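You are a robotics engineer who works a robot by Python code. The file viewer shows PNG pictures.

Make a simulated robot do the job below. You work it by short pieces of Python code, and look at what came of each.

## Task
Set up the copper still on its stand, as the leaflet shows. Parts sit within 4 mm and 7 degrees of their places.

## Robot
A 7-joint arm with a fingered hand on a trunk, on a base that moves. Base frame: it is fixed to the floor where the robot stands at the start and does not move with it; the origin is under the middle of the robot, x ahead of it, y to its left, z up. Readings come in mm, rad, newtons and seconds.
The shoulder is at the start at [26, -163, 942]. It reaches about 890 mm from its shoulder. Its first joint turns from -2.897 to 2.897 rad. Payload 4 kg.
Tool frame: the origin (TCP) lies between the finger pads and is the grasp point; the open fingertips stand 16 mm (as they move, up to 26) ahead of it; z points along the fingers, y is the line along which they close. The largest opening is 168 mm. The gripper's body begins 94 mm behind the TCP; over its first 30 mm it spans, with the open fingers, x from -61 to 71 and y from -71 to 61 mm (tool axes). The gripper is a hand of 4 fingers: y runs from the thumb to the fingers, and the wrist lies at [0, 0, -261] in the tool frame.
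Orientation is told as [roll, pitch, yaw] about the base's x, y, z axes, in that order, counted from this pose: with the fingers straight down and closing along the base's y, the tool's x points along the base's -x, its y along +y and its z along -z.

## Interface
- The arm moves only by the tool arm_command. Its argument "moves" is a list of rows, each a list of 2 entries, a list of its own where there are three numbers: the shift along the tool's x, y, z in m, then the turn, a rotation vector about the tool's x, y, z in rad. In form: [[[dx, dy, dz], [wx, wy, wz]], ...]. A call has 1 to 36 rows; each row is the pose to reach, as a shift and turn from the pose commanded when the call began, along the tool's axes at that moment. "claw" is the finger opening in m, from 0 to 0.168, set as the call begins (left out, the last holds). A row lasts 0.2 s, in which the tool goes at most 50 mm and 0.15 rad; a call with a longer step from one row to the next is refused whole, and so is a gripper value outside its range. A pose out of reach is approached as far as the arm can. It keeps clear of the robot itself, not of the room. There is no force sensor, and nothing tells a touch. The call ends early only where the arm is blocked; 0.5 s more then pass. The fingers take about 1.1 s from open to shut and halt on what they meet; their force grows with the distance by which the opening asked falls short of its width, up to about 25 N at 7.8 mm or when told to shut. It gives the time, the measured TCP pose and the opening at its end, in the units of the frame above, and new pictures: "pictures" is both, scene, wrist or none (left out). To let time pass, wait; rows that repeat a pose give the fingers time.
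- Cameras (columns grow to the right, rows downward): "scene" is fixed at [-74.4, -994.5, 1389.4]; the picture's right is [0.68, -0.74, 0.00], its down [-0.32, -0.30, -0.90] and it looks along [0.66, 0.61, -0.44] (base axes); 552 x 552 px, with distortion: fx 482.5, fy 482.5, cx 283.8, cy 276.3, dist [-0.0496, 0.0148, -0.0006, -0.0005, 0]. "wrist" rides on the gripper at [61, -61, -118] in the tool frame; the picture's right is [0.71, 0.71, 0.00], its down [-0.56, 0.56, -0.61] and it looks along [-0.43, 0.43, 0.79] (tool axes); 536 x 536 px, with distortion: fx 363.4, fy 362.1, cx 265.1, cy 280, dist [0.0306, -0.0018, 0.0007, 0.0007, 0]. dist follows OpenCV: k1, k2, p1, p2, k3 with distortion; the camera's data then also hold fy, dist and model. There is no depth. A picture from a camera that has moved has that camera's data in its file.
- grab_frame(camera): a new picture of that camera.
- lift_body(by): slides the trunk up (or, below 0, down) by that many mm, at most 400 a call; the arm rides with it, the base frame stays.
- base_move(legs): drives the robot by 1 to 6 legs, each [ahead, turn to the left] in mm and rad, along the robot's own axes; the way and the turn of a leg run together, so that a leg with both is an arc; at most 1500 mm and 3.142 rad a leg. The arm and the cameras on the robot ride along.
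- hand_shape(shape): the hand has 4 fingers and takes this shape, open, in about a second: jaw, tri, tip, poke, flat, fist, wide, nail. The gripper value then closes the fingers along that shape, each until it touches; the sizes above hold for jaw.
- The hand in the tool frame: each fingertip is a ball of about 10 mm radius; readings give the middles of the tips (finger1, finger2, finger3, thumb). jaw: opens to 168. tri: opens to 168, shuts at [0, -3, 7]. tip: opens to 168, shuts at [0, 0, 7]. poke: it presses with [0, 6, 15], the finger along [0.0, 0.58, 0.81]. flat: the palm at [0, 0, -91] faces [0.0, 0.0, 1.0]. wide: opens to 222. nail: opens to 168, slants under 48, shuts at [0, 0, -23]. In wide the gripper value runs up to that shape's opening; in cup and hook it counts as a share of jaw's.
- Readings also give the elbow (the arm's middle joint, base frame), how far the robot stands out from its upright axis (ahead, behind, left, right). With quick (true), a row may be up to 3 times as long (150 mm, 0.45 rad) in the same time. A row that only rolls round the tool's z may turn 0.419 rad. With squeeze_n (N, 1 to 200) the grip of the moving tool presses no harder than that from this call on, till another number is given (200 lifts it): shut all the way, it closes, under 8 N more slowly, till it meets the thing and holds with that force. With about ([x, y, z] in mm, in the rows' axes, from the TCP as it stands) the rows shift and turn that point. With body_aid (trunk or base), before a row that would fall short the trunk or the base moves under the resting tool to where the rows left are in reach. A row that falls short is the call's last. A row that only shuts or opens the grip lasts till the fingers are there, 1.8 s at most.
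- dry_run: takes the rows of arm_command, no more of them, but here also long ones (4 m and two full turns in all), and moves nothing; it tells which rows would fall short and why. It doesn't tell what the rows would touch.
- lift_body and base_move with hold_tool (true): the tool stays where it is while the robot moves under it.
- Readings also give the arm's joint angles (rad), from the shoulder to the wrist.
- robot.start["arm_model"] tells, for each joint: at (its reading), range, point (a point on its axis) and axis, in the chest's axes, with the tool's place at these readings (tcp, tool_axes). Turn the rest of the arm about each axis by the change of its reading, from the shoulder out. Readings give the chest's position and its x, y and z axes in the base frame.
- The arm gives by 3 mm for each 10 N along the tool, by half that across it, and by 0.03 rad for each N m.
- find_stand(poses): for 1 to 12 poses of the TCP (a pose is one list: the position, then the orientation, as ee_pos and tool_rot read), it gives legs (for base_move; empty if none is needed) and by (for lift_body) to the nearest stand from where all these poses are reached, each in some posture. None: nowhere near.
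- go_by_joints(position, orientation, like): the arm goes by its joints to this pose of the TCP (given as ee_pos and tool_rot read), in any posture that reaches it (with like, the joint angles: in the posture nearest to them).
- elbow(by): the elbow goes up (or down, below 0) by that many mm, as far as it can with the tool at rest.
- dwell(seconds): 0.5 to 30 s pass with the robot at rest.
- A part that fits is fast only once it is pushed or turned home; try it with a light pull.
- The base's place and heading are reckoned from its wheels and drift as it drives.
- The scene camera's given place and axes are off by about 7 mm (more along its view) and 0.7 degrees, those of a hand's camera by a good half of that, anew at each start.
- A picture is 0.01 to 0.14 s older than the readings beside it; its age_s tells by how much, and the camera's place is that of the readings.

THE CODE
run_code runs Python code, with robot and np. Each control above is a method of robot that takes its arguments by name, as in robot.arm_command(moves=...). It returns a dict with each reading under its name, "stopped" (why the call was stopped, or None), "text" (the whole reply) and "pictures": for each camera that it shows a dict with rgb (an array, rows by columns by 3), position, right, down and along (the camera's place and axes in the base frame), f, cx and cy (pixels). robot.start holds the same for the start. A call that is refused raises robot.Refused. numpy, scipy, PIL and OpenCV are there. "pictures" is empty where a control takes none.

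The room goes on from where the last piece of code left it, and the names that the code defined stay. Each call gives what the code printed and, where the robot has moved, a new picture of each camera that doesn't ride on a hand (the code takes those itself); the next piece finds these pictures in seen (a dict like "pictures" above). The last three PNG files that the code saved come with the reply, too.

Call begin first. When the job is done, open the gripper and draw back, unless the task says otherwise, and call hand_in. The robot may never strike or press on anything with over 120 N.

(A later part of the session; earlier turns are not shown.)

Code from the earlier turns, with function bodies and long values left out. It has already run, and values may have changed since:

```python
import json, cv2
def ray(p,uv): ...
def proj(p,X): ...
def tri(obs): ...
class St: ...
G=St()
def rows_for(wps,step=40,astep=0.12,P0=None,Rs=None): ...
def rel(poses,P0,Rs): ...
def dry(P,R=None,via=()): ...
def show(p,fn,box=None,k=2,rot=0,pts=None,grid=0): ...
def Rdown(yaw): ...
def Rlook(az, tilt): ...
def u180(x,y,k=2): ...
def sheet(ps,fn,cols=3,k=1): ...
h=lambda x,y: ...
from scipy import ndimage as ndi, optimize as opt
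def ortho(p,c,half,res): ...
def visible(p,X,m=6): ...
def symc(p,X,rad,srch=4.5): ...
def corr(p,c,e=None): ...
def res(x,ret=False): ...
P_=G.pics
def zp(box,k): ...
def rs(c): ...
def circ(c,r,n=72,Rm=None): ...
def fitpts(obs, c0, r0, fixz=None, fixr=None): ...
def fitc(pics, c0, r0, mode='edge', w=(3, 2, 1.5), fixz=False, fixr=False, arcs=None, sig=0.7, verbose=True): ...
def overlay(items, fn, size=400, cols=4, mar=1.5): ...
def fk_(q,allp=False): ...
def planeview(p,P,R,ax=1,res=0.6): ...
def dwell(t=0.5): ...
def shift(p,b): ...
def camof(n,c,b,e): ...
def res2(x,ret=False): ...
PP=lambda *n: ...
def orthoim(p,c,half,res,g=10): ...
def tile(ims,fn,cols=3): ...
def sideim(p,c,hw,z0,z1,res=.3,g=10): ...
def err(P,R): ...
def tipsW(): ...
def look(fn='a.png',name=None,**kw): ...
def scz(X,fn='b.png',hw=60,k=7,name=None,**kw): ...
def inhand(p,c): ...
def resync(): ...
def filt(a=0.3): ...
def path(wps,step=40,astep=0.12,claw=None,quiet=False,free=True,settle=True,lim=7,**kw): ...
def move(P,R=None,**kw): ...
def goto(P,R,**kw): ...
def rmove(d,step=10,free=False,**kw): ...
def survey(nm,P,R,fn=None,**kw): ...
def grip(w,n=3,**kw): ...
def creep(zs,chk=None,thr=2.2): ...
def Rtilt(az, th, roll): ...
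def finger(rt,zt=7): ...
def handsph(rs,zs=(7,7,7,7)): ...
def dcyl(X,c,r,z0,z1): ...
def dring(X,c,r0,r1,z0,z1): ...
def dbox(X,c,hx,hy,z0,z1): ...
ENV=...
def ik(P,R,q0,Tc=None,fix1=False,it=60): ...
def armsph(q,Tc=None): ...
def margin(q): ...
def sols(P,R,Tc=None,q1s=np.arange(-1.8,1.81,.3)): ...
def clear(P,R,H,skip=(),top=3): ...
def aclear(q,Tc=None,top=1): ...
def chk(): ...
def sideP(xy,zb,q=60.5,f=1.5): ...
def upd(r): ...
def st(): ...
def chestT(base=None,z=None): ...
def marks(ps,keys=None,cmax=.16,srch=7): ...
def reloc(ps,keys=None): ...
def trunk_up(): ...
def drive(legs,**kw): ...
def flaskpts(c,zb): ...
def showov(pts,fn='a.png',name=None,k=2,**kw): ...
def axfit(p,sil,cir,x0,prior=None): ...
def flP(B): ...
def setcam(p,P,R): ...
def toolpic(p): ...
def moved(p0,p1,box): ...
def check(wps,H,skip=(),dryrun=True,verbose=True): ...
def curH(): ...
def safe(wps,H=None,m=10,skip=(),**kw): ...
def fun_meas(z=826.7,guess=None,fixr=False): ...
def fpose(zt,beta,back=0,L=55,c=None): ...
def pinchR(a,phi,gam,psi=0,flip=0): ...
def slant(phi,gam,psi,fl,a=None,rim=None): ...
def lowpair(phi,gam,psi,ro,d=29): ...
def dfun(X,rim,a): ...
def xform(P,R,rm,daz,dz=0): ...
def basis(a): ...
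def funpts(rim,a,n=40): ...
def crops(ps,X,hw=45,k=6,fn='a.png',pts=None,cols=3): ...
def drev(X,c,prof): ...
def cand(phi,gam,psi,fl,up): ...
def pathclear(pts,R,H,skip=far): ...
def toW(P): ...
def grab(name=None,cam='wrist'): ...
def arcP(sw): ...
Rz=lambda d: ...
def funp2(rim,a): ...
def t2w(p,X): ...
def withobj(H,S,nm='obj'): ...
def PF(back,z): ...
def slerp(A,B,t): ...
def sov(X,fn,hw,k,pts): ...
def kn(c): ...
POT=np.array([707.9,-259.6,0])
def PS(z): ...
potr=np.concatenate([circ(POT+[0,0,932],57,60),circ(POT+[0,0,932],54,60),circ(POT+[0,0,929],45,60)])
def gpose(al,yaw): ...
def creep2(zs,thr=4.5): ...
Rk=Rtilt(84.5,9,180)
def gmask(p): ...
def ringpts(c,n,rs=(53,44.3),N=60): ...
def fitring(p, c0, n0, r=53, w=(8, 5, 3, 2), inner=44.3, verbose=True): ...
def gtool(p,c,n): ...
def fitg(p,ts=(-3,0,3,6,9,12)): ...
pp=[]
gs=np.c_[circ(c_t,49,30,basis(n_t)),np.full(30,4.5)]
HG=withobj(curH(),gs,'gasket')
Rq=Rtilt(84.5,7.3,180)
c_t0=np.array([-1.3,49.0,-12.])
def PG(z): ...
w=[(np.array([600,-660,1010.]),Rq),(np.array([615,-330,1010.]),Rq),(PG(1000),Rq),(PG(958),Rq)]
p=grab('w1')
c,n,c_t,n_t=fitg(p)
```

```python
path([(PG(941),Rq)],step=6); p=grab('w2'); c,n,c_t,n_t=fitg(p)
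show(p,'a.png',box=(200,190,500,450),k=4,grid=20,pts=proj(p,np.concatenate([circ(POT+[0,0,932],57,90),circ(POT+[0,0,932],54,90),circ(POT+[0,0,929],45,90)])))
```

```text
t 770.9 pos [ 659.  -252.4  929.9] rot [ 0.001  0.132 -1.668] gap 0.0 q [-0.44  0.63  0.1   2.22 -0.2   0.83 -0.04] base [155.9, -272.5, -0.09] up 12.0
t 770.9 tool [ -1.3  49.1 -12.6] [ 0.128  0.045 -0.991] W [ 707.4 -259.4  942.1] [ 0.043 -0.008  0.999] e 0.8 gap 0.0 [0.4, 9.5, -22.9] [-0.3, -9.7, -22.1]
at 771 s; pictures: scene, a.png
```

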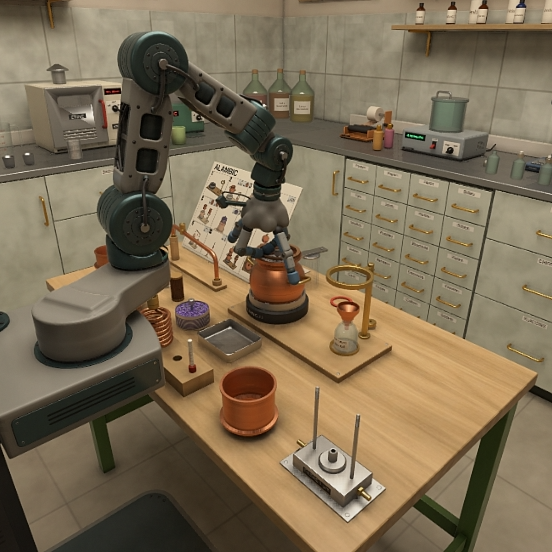

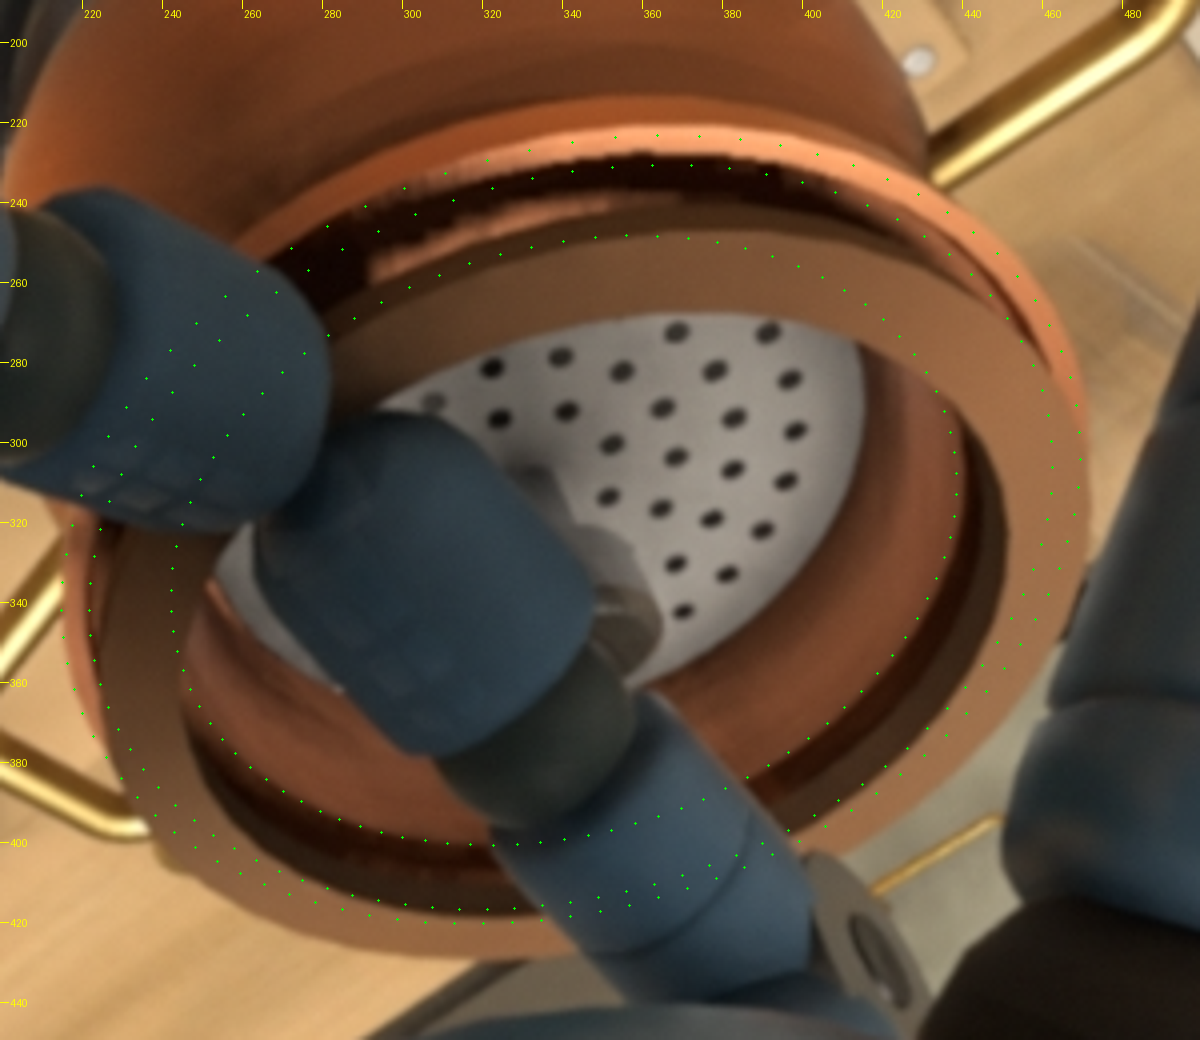

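```python
cor=np.array([0.4,0.3,0])
for z in (936,933.5,932):
    path([(PG(z)+cor,Rq)],step=3,free=False,quiet=True); p=grab('w3'); c,n,c_t,n_t=fitg(p); print((G.mP-G.P).round(1),tipsW()[[1,3],2])
show(p,'a.png',box=(200,190,500,450),k=4,grid=20)
sov(POT+[0,0,935],'b.png',35,12,None)
```

```text
t 772.0 tool [ -0.8  48.2 -13.8] [ 0.116  0.052 -0.992] W [ 706.8 -258.6  938. ] [ 0.048 -0.02   0.999] e 1.4 gap 0.6 [0.4, 9.5, -22.9] [-0.3, -9.7, -22.1]
[-1.   1.   0.3] [947.363 946.459]
t 773.2 tool [ 1.1 49.1 -5.5] [ 0.135  0.192 -0.972] W [ 708.2 -255.8  928.9] [ 0.188 -0.013  0.982] e 1.9 gap 0.6 [0.4, 9.5, -22.9] [0.5, -9.7, -22.9]
[-0.9 -0.1  1.5] [946.098 946.016]
t 774.2 tool [ 1.  49.6 -8. ] [ 0.132  0.204 -0.97 ] W [ 709.1 -256.1  929.3] [ 0.201 -0.017  0.979] e 3.5 gap 0.6 [0.4, 9.5, -22.9] [0.5, -9.7, -22.9]
[-0.6  1.1  0.9] [943.979 943.935]
at 774 s; pictures: scene, a.png, b.png
```

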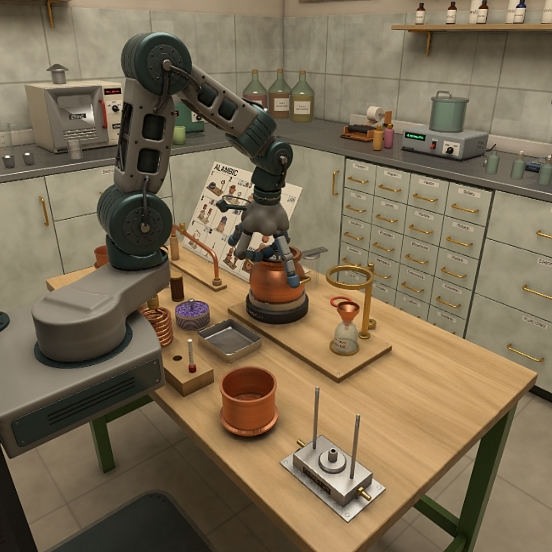

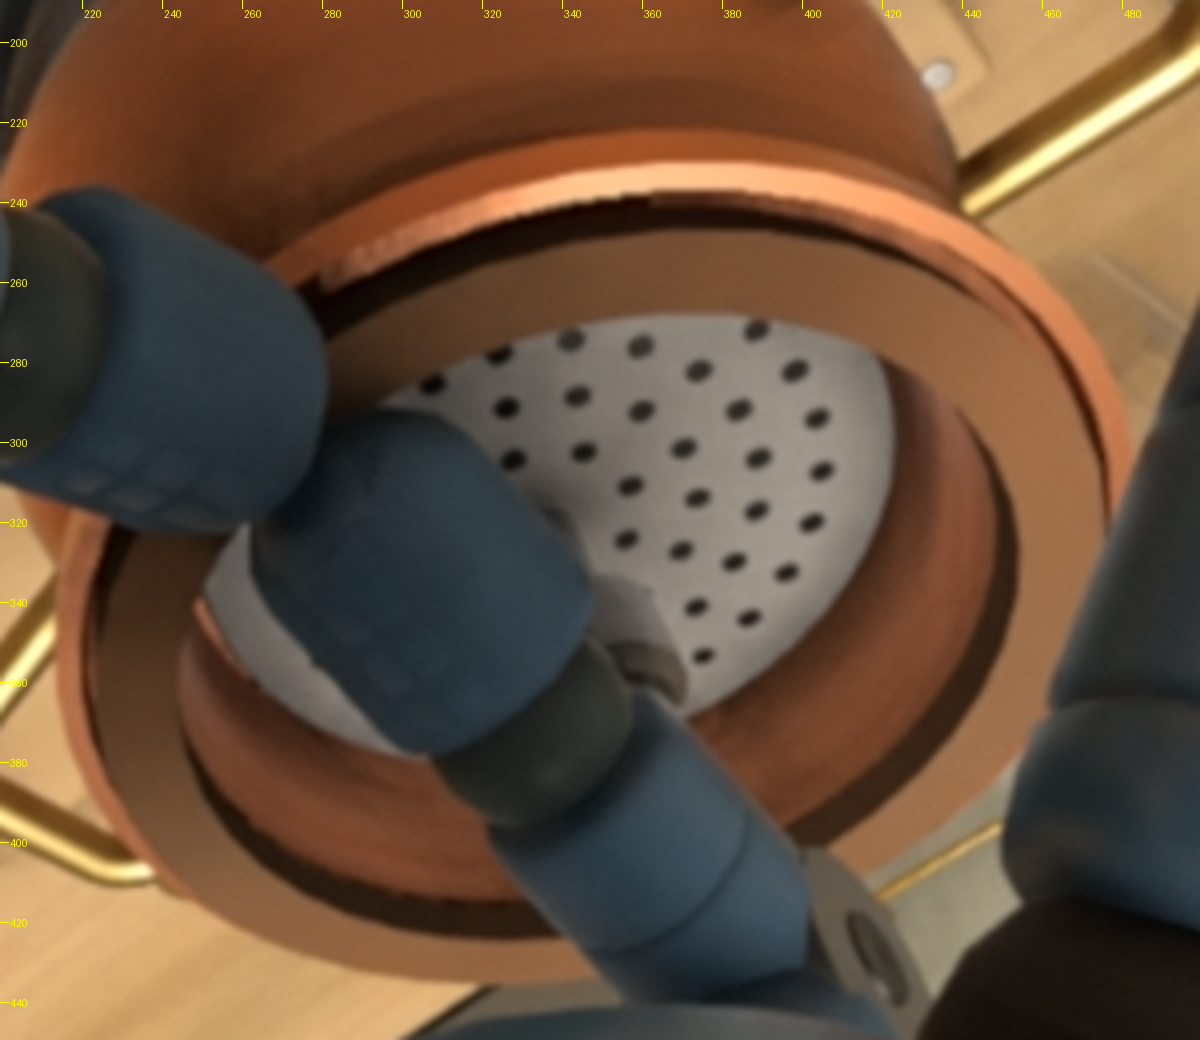

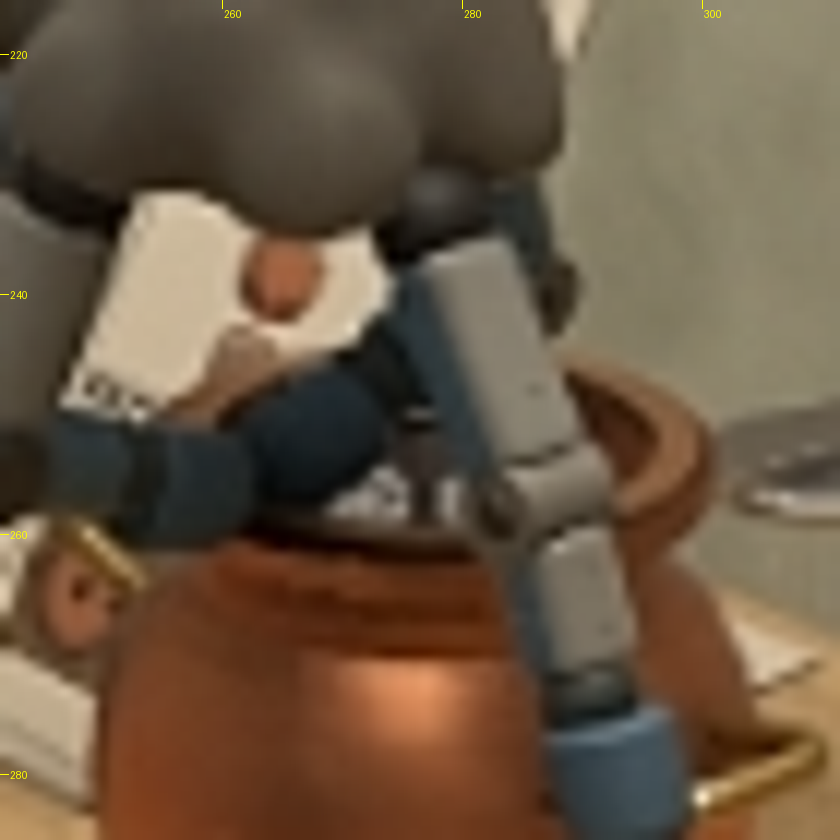

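```python
path([(PG(930.6)+cor+[0,-.4,0],Rq)],step=3,free=False,quiet=True); print((G.mP-G.P).round(1),tipsW()[[1,3],2]); grab('w4')
grip(17,3); grab('w5'); rmove([0,0,25],step=6); grab('w6')
tile([show(P_[n],'/tmp/t.jpg',box=(190,160,500,450),k=1.6) for n in ('w4','w5','w6')],'a.png',3)
```

```text
[1.2 0.6 0.3] [941.948 943.086]
gap 19.2 [[124.2, 0.0, -11.2], [-0.5, 19.2, -23.9], [-123.8, -0.6, -12.7], [-0.3, -17.3, -23.0]] tcp [661.4, -253.5, 915.2]
t 778.5 pos [ 660.3 -251.1  945.6] rot [-0.005  0.125 -1.667] gap 17.1 q [-0.44  0.62  0.07  2.2  -0.2   0.89 -0.02] base [155.9, -272.5, -0.09] up 12.0
at 779 s; pictures: scene, a.png
```

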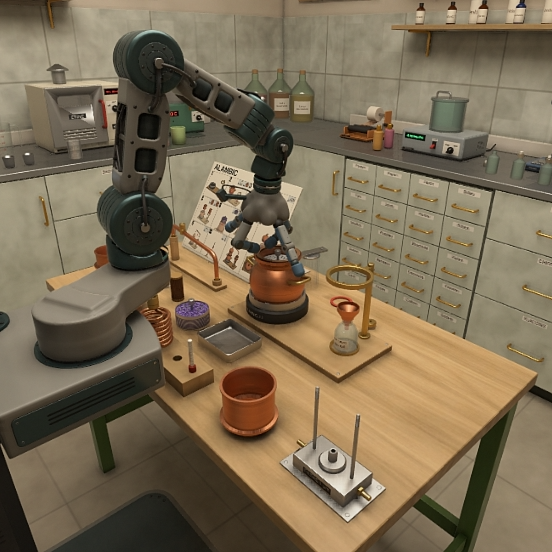

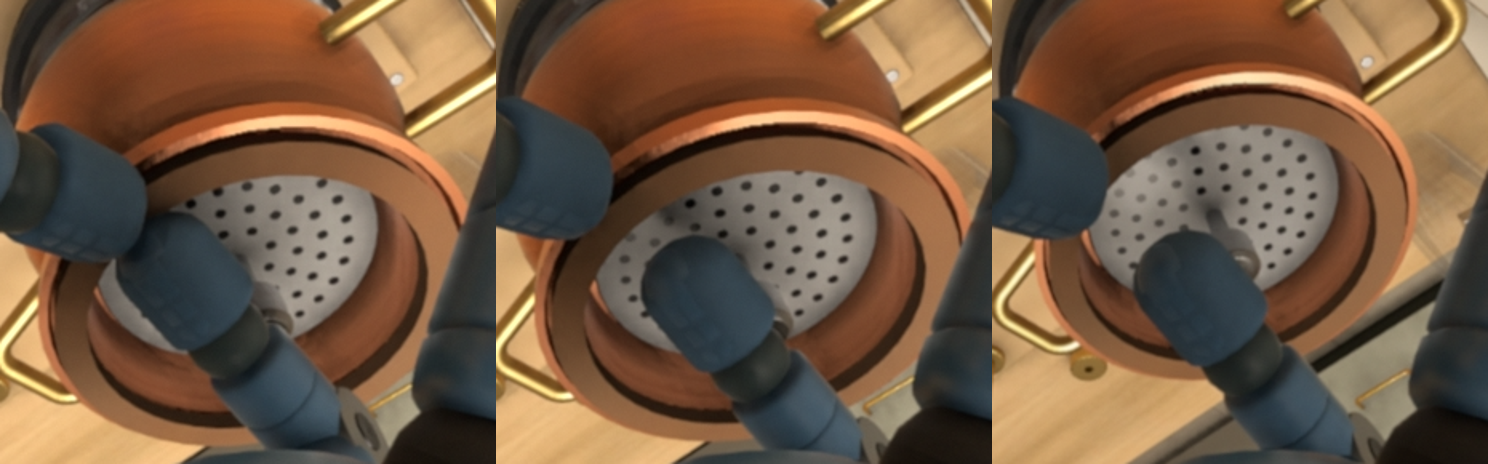

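```python
move(np.array([680,-270,1030.]),Rdown(-90)); upd(robot.hand_shape(shape='jaw')); grip(168,2,squeeze_n=200)
move(np.array([700,-262,1005.]),Rdown(-110)); grab('x0')
move(np.array([700,-262,1005.]),Rdown(-20)); grab('x1')
move(np.array([706,-250,1005.]),Rdown(-110),settle=False,quiet=True); move(np.array([712,-256,1005.]),Rdown(-200)); grab('x2')
ps=PP('x0','x1','x2')
pk=crops(ps,POT+[0,0,930],hw=120,k=3,cols=2)
for p in ps:
    fitring(p,POT+[0,0,933],np.array([0,0.001,1.]),w=(3,2))
```

```text
t 780.1 pos [ 679.6 -268.2 1030. ] rot [ 0.002 -0.001 -1.566] gap 17.0 q [-0.47  0.56  0.    1.94 -0.    1.2  -0.18] base [155.9, -272.5, -0.09] up 12.0
gap 167.7 [[93.3, -1.0, 6.6], [-0.2, 94.4, 6.0], [-92.6, 0.3, 6.8], [0.1, -93.3, 7.0]] tcp [680.3, -268.3, 1025.2]
t 783.2 pos [ 700.6 -262.5 1005.1] rot [-0.003 -0.003 -1.912] gap 167.6 q [-0.52  0.59  0.12  1.89  0.    1.13  0.18] base [155.9, -272.5, -0.09] up 12.0
t 787.0 pos [ 701.2 -262.  1005.5] rot [-0.002 -0.004 -0.352] gap 167.6 q [-0.29  0.26  0.06  1.96  0.    1.12 -1.28] base [155.9, -272.5, -0.09] up 12.0
t 794.0 pos [ 711.2 -256.5 1003.7] rot [-0.001  0.001  2.793] gap 167.6 q [-0.66  0.76  0.2   1.78  0.    1.16  1.73] base [155.9, -272.5, -0.09] up 12.0
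ring [ 701.554 -247.435  962.412] [ 0.016 -0.     1.   ] [26, 7] 0.14
ring [ 705.13  -259.419  940.497] [0.01 0.02 1.  ] [60, 8] 0.24
ring [ 723.364 -251.841  970.29 ] [0.018 0.001 1.   ] [43, 7] 0.81
at 794 s; pictures: scene, a.png
```

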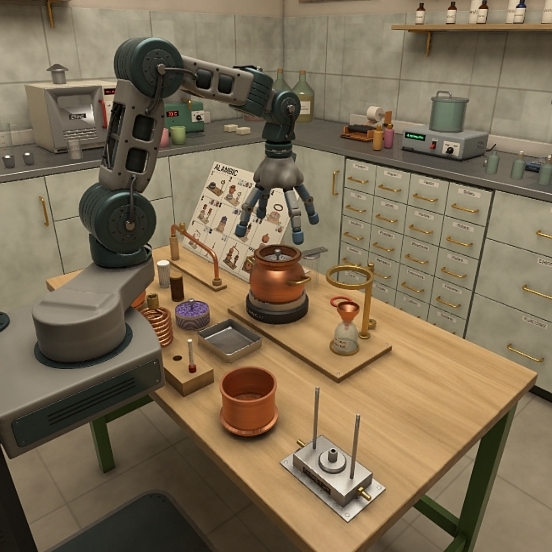

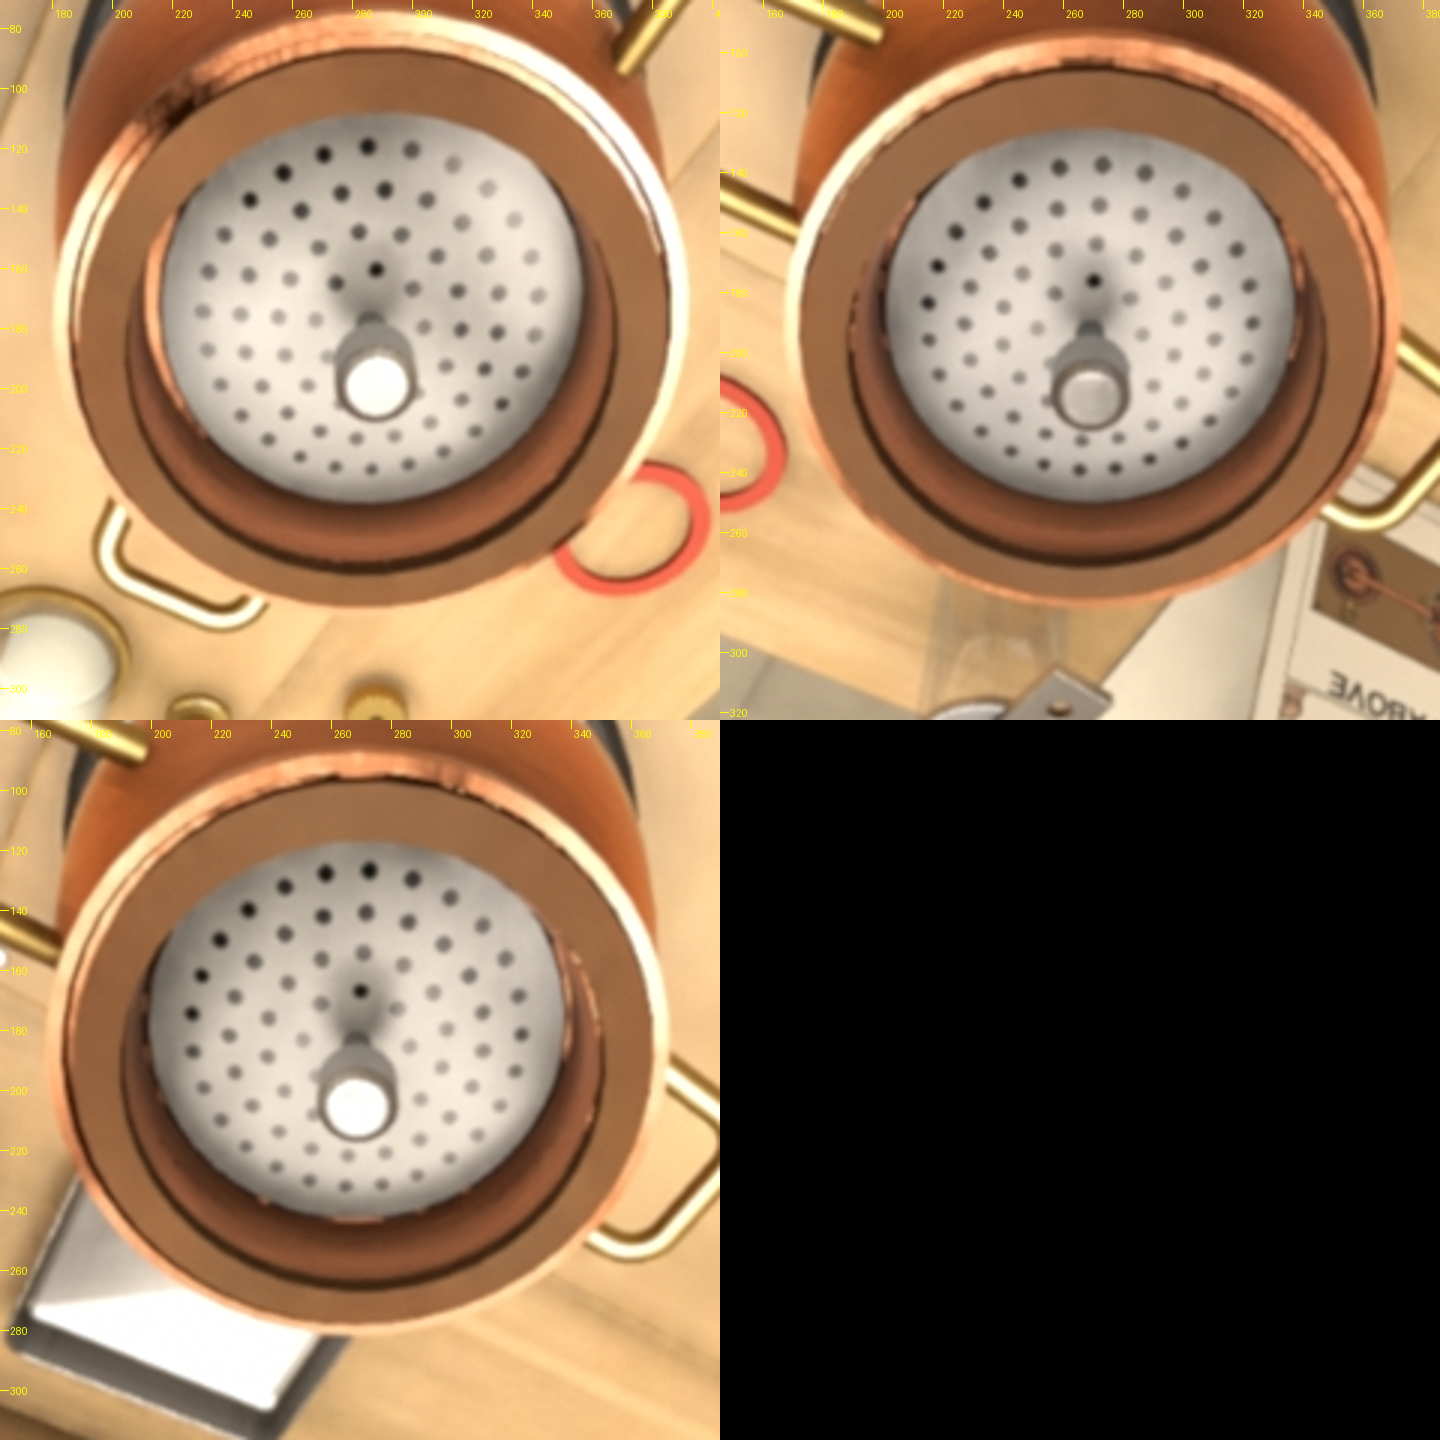

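```python
def fitgask(ps,c0,plot=None):
    D=[]
    for p in ps:
        im=cv2.GaussianBlur(p['rgb'].astype(np.float32),(0,0),0.6)
        C=proj(p,circ(c0,48.7,120)); col=np.stack([ndi.map_coordinates(im[...,k],[C[:,1],C[:,0]],order=1) for k in range(3)],-1)
        A=np.arange(120)*np.pi/60; out=[]
        for i,a in enumerate(A):
            u=np.array([np.cos(a),np.sin(a),0]); 
            for sg in (1,-1):
                rr=48.7+sg*np.arange(0,8,.1); Q=proj(p,c0+rr[:,None]*u)
                V=np.stack([ndi.map_coordinates(im[...,k],[Q[:,1],Q[:,0]],order=1) for k in range(3)],-1)
                d=np.linalg.norm(V-V[0],axis=1); j=np.argmax(d>14)
                if j>0:
                    j2=min(j+12,len(d)-1); pk_=d[j:j2+1].max(); j=j+np.argmax(d[j:j2+1]>=max(14,pk_*.5)); out.append((sg,Q[j]))
        D.append(out)
    def f(y):
        n=np.array([y[3],y[4],1.]); n/=np.linalg.norm(n); e=[]
        for k,(p,out) in enumerate(zip(ps,D)):
            for sg,q in out:
                o,d=ray(p,q); X=o+d*((y[:3]-o)@n)/(d@n); e.append(np.linalg.norm(X-y[:3])-(y[5] if sg>0 else y[6]))
        return np.array(e)
    o=opt.least_squares(f,list(c0)+[0,0,53,44.3],loss='cauchy',f_scale=.3,x_scale=[1,1,1,.02,.02,1,1]); print(o.x.round(3),np.median(abs(o.fun)).round(2)); return o.x
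y=fitgask(ps,POT+[0,-1,933.5])
for p in ps: fitgask([p],POT+[0,-1,933.5])
cl=fitc(ps,POT+[0,0,932],57,'edge',w=(2,1.5))
n=np.array([y[3],y[4],1]); n/=np.linalg.norm(n)
pk=crops(ps,POT+[0,0,930],hw=120,k=3,cols=2,pts=np.concatenate([ringpts(y[:3],n,(y[5],y[6])),circ(cl[:3],cl[3],60)]))
```

```text
[ 708.07  -259.325  936.245   -0.002   -0.007   52.309   44.166] 0.25
[ 662.006 -186.575 1119.954    0.019   -0.043    0.       0.   ] 0.0
[ 623.625 -299.591 1120.467    0.009   -0.007    0.       0.   ] 0.0
[ 787.199 -218.784 1120.387    0.027   -0.012    0.       0.   ] 0.0
circle [ 707.715 -258.875  931.179   56.422] n [55, 74, 63] mad 0.36
at 794 s; pictures: a.png
```

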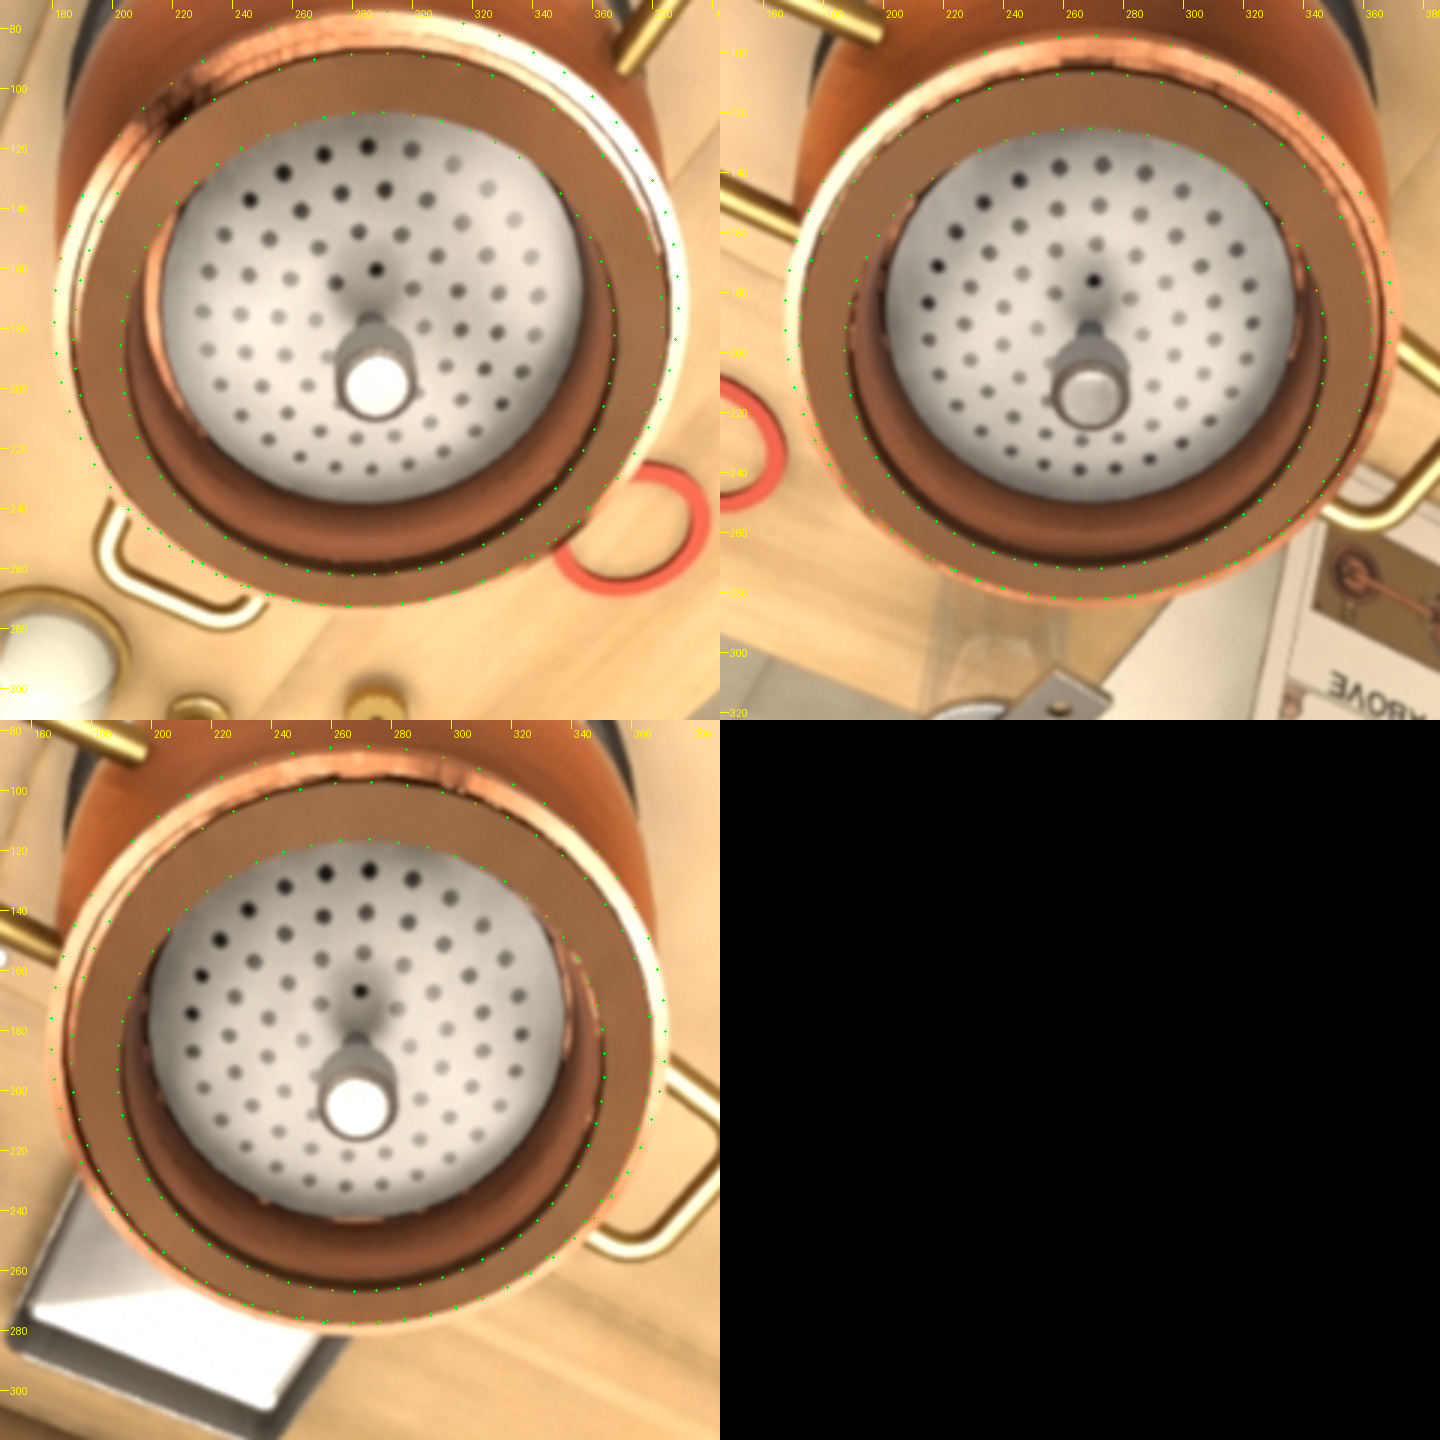

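```python
ENV['gasket']=lambda X:dring(X,POT,44,53,929,936.5)
move(np.array([700,-262,1060.]),Rdown(-100)); trunk_up()
drive([[-125,0]])
Hj=curH()
safe([(np.array([610,-330,1060.]),Rdown(-50))],Hj,m=20); grab('y0'); reloc(PP('y0'))
Rl=Rtilt(-5,45,45)
w=[(np.array([570,-250,1030.]),Rtilt(-5,25,45)),(np.array([580,-248,950.]),Rl)]
print(check(w,Hj))
```

```text
t 798.1 pos [ 700.5 -262.5 1060.2] rot [ 0.002 -0.005 -1.748] gap 167.6 q [-0.47  0.51  0.06  1.77  0.02  1.32  0.02] base [155.9, -272.5, -0.09] up 12.0
None
t 801.5 pos [ 578.5 -250.1 1072.8] rot [ 0.001 -0.001 -1.746] gap 167.6 q [-0.47  0.53  0.06  1.77 -0.    1.32  0.04] base [28.4, -261.9, -0.086] up 1.0
t 804.6 pos [ 610.8 -331.1 1060. ] rot [ 0.003  0.003 -0.873] gap 167.6 q [-0.2   0.36  0.17  1.67 -0.02  1.3  -0.92] base [28.5, -261.9, -0.086] up 1.0
s1 [0.  0.9] 0.1 | s2 [2.8 0.9] 0.02 | nut2 [0.2 1.2] 0.01 | 
reloc [-0.86  -1.187  0.002] res 0.7922595401561606
[ 570. -250. 1030.] [(94.4, 'uring', 'f2'), (106.3, 'sieve', 'f1')]
[ 580. -248.  950.] [(50.7, 'coil', 'cam'), (59.7, 'basket', 'f0')]
every row is in reach
50.7
at 805 s; pictures: scene
```

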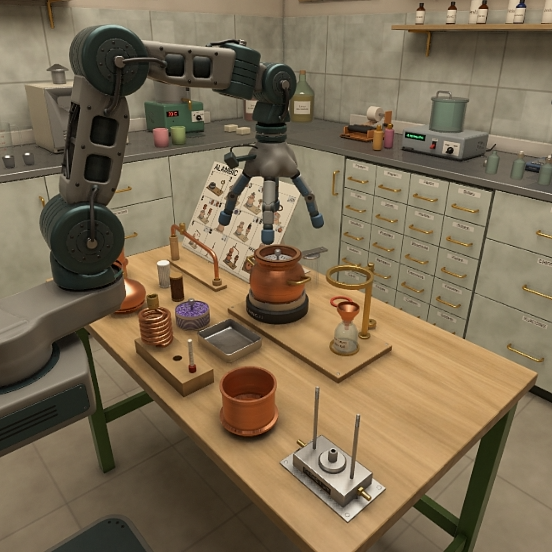

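```python
w=[(np.array([570,-250,1030.]),Rtilt(-5,25,45)),(np.array([600,-250,950.]),Rl)]
safe(w,Hj,m=20); p=grab('y1')
pts=np.concatenate([circ(POT+[0,0,932],56.8,60),circ(POT+[0,0,936],52.8,60)])
u,v=proj(p,POT+[0,0,932])[0].astype(int)
a=show(p,'/tmp/t.jpg',box=(u-110,v-45,u+110,v+45),k=6,grid=20); b=show(p,'/tmp/t.jpg',box=(u-110,v-45,u+110,v+45),k=6,pts=proj(p,pts))
tile([a.rotate(180),b.rotate(180)],'a.png',1); show(p,'b.png',k=1.5,rot=180)
```

```text
t 807.2 pos [ 599.4 -248.4  948.3] rot [ 0.618 -0.522 -1.04 ] gap 167.6 q [-0.84  1.22  0.09  2.58 -0.28 -0.26 -1.13] base [28.4, -261.9, -0.086] up 1.0
at 807 s; pictures: scene, a.png, b.png
```

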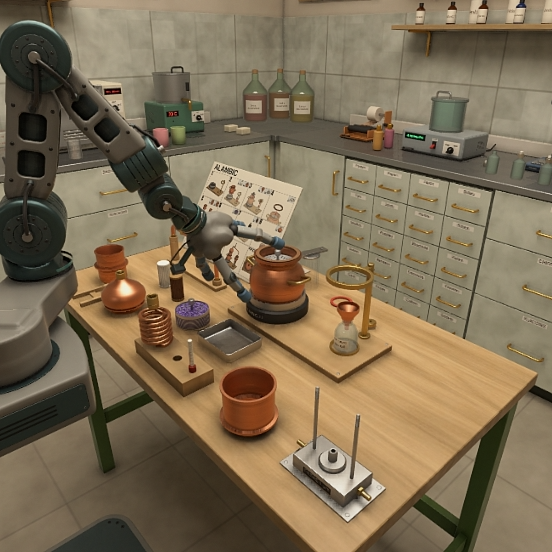

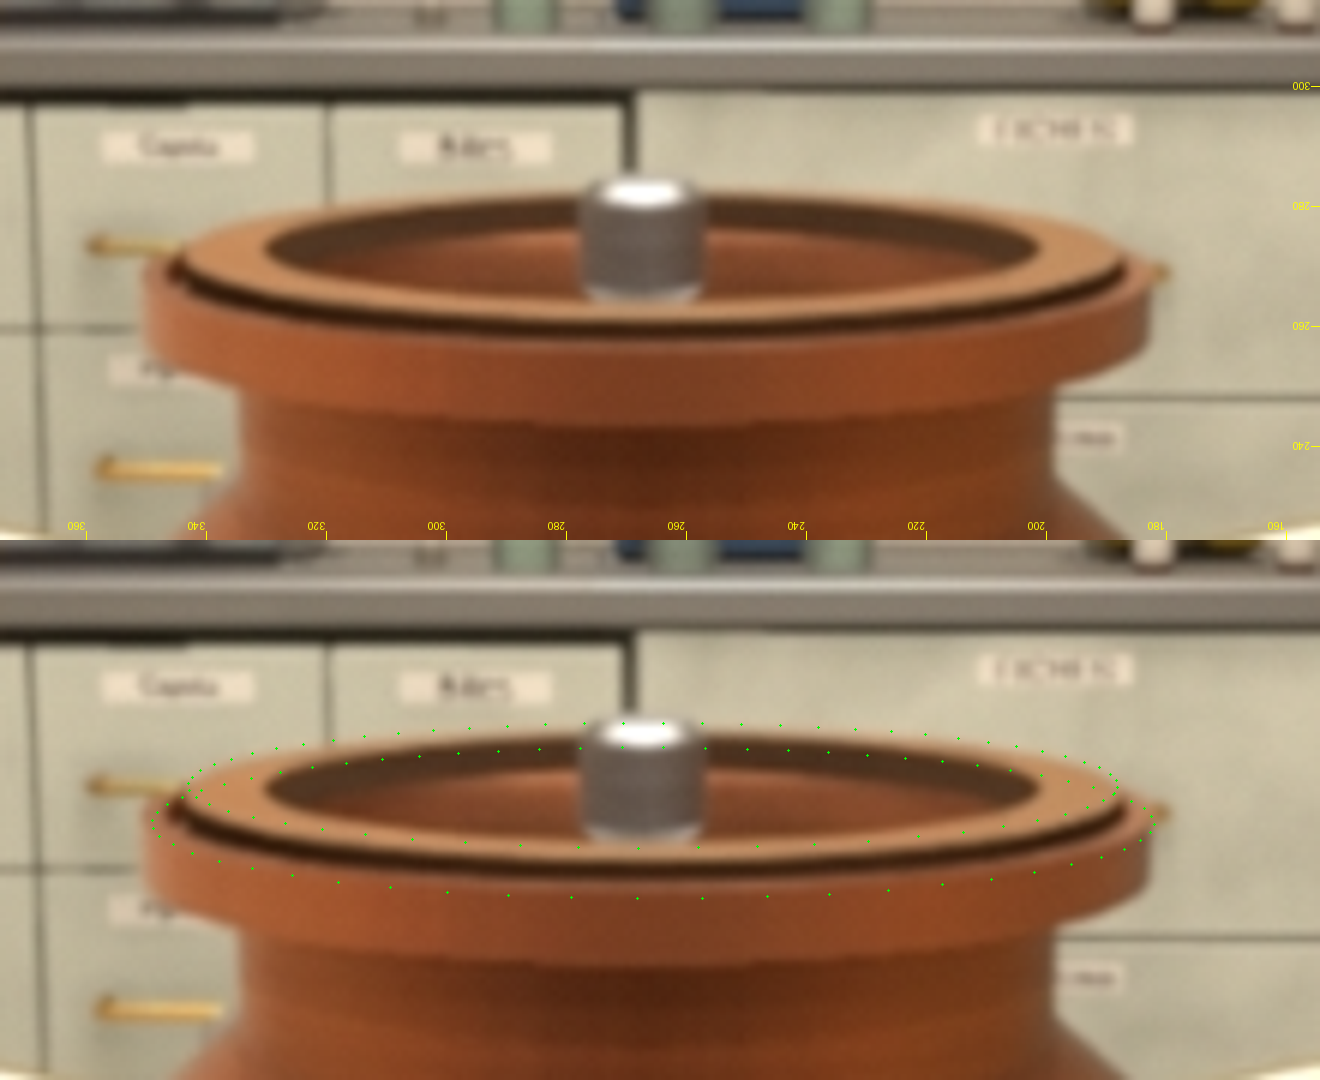

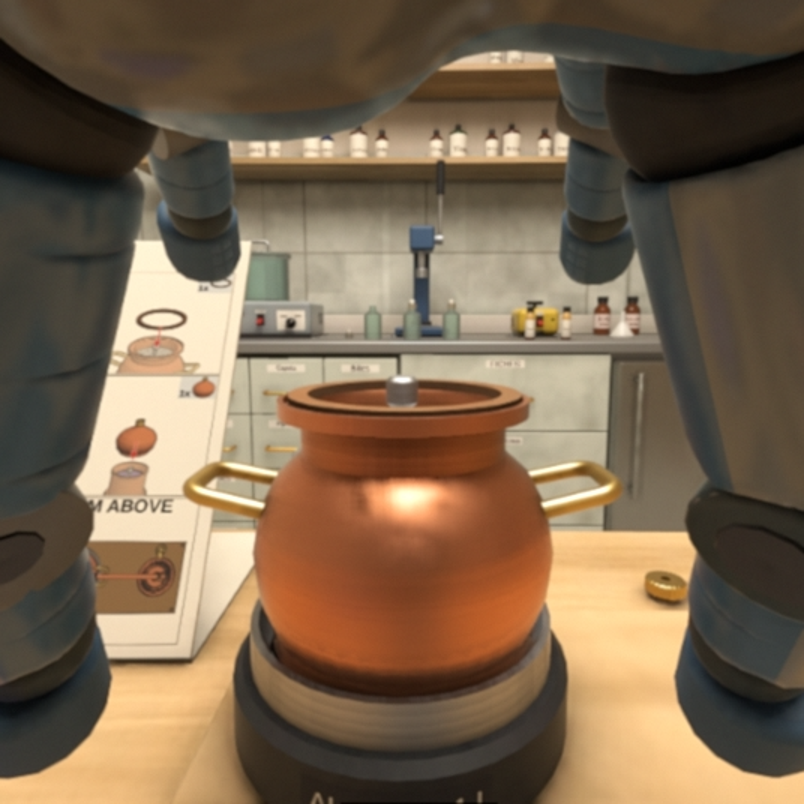

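```python
safe([(np.array([560,-260,1030.]),Rtilt(-5,20,45)),(np.array([430,-420,1000.]),Rdown(-130))],Hj,m=20); look('a.png','c0',k=1.5)
safe([(np.array([430,-480,990.]),Rdown(-200))],Hj,m=20); look('b.png','c1',k=1.5)
safe([(np.array([400,-460,990.]),Rdown(-130)),(np.array([385,-470,990.]),Rdown(-70))],Hj,m=20); look('c.png','c2',k=1.5)
```

```text
t 811.5 pos [ 429.2 -419.6  999.2] rot [ 0.001  0.003 -2.275] gap 167.6 q [-0.58  1.37 -0.    2.1  -0.    1.04 -0.17] base [28.5, -261.9, -0.086] up 1.0
t 814.6 pos [ 428.7 -479.8  990.7] rot [-0.001  0.002  2.791] gap 167.6 q [-0.47  1.36  0.12  1.98  0.    1.04  0.95] base [28.5, -261.9, -0.086] up 1.0
t 819.5 pos [ 384.4 -470.   991.5] rot [-0.     0.003 -1.222] gap 167.6 q [-0.47  1.47  0.01  2.12 -0.    1.02 -1.43] base [28.5, -261.9, -0.086] up 1.0
at 819 s; pictures: scene, a.png, b.png, c.png
```

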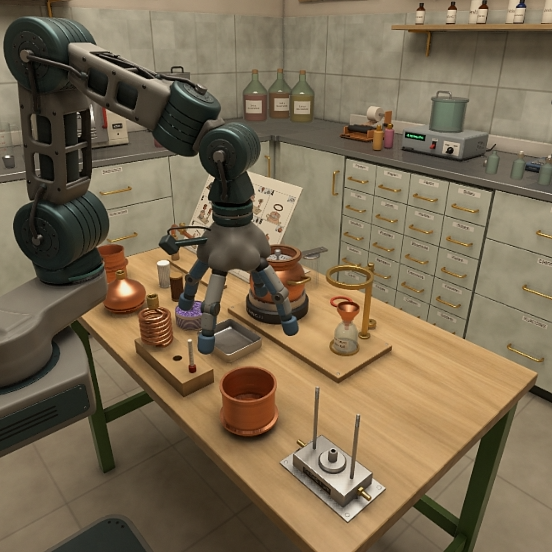

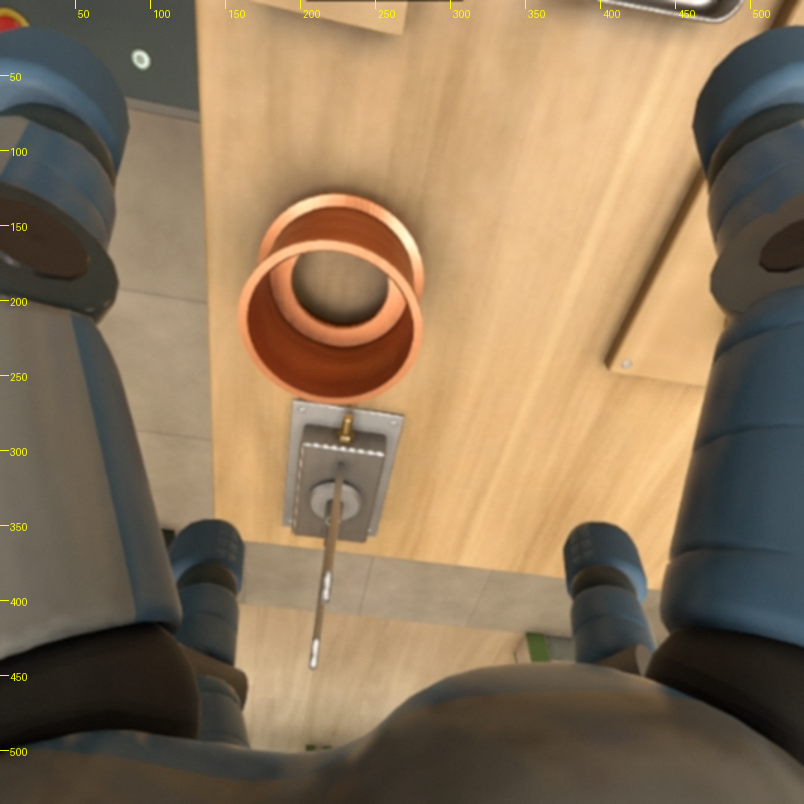

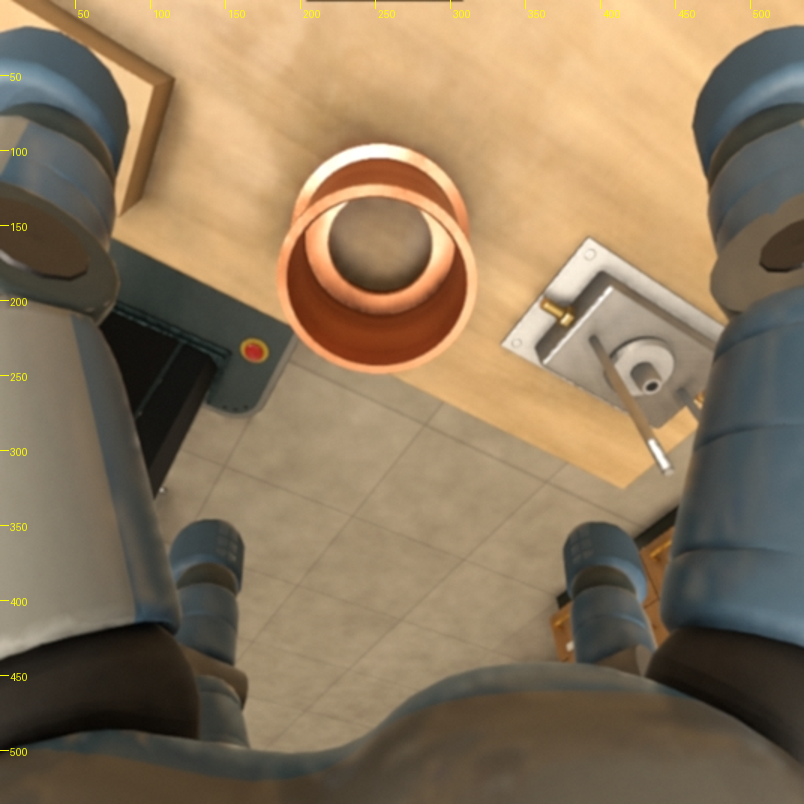

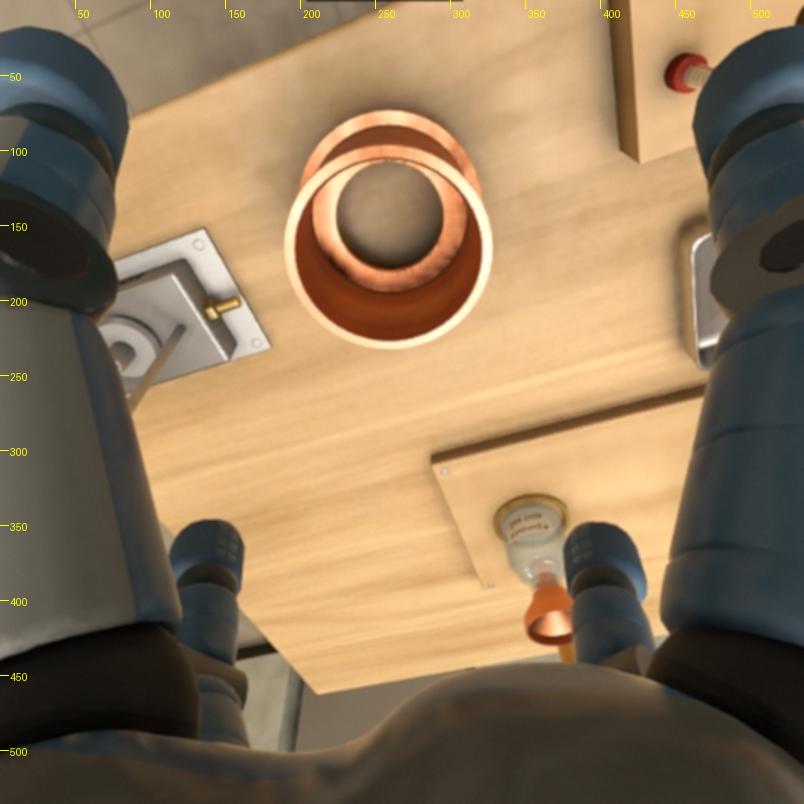

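```python
ps=PP('c0','c1','c2')
H15=lambda x,y:np.array([(x+.5)/1.5-.5,(y+.5)/1.5-.5])
t=tri([(ps[0],H15(331,321)),(ps[1],H15(378,278)),(ps[2],H15(389,247))]); print(t)
co=fitc(ps,t[0],50,'edge',w=(4,2,1.5)); ci=fitc(ps,co[:3],co[3]-4.5,'out+',w=(3,2,1.5))
t2=tri([(ps[0],H15(341,283)),(ps[1],H15(380,242)),(ps[2],H15(390,215))]); print(t2)
cl=fitc(ps,t2[0],34,'out+',w=(4,2,1.5))
pk=crops(ps,[co[0],co[1],830],hw=85,k=3,pts=np.concatenate([circ(c_[:3],c_[3],40) for c_ in (co,ci,cl)]))
sov(np.array([co[0],co[1],810]),'b.png',45,10,None)
```

```text
(array([ 394.841, -482.282,  836.147]), array([1.032, 0.716, 1.159]))
circle [ 394.904 -483.179  842.248   48.731] n [72, 65, 61] mad 0.35
circle [ 395.311 -482.107  849.046   45.15 ] n [90, 90, 90] mad 0.25
(array([ 395.52 , -482.136,  784.583]), array([1.004, 0.182, 1.116]))
circle [ 395.439 -482.006  789.519   30.573] n [63, 77, 88] mad 0.25
at 819 s; pictures: a.png, b.png
```

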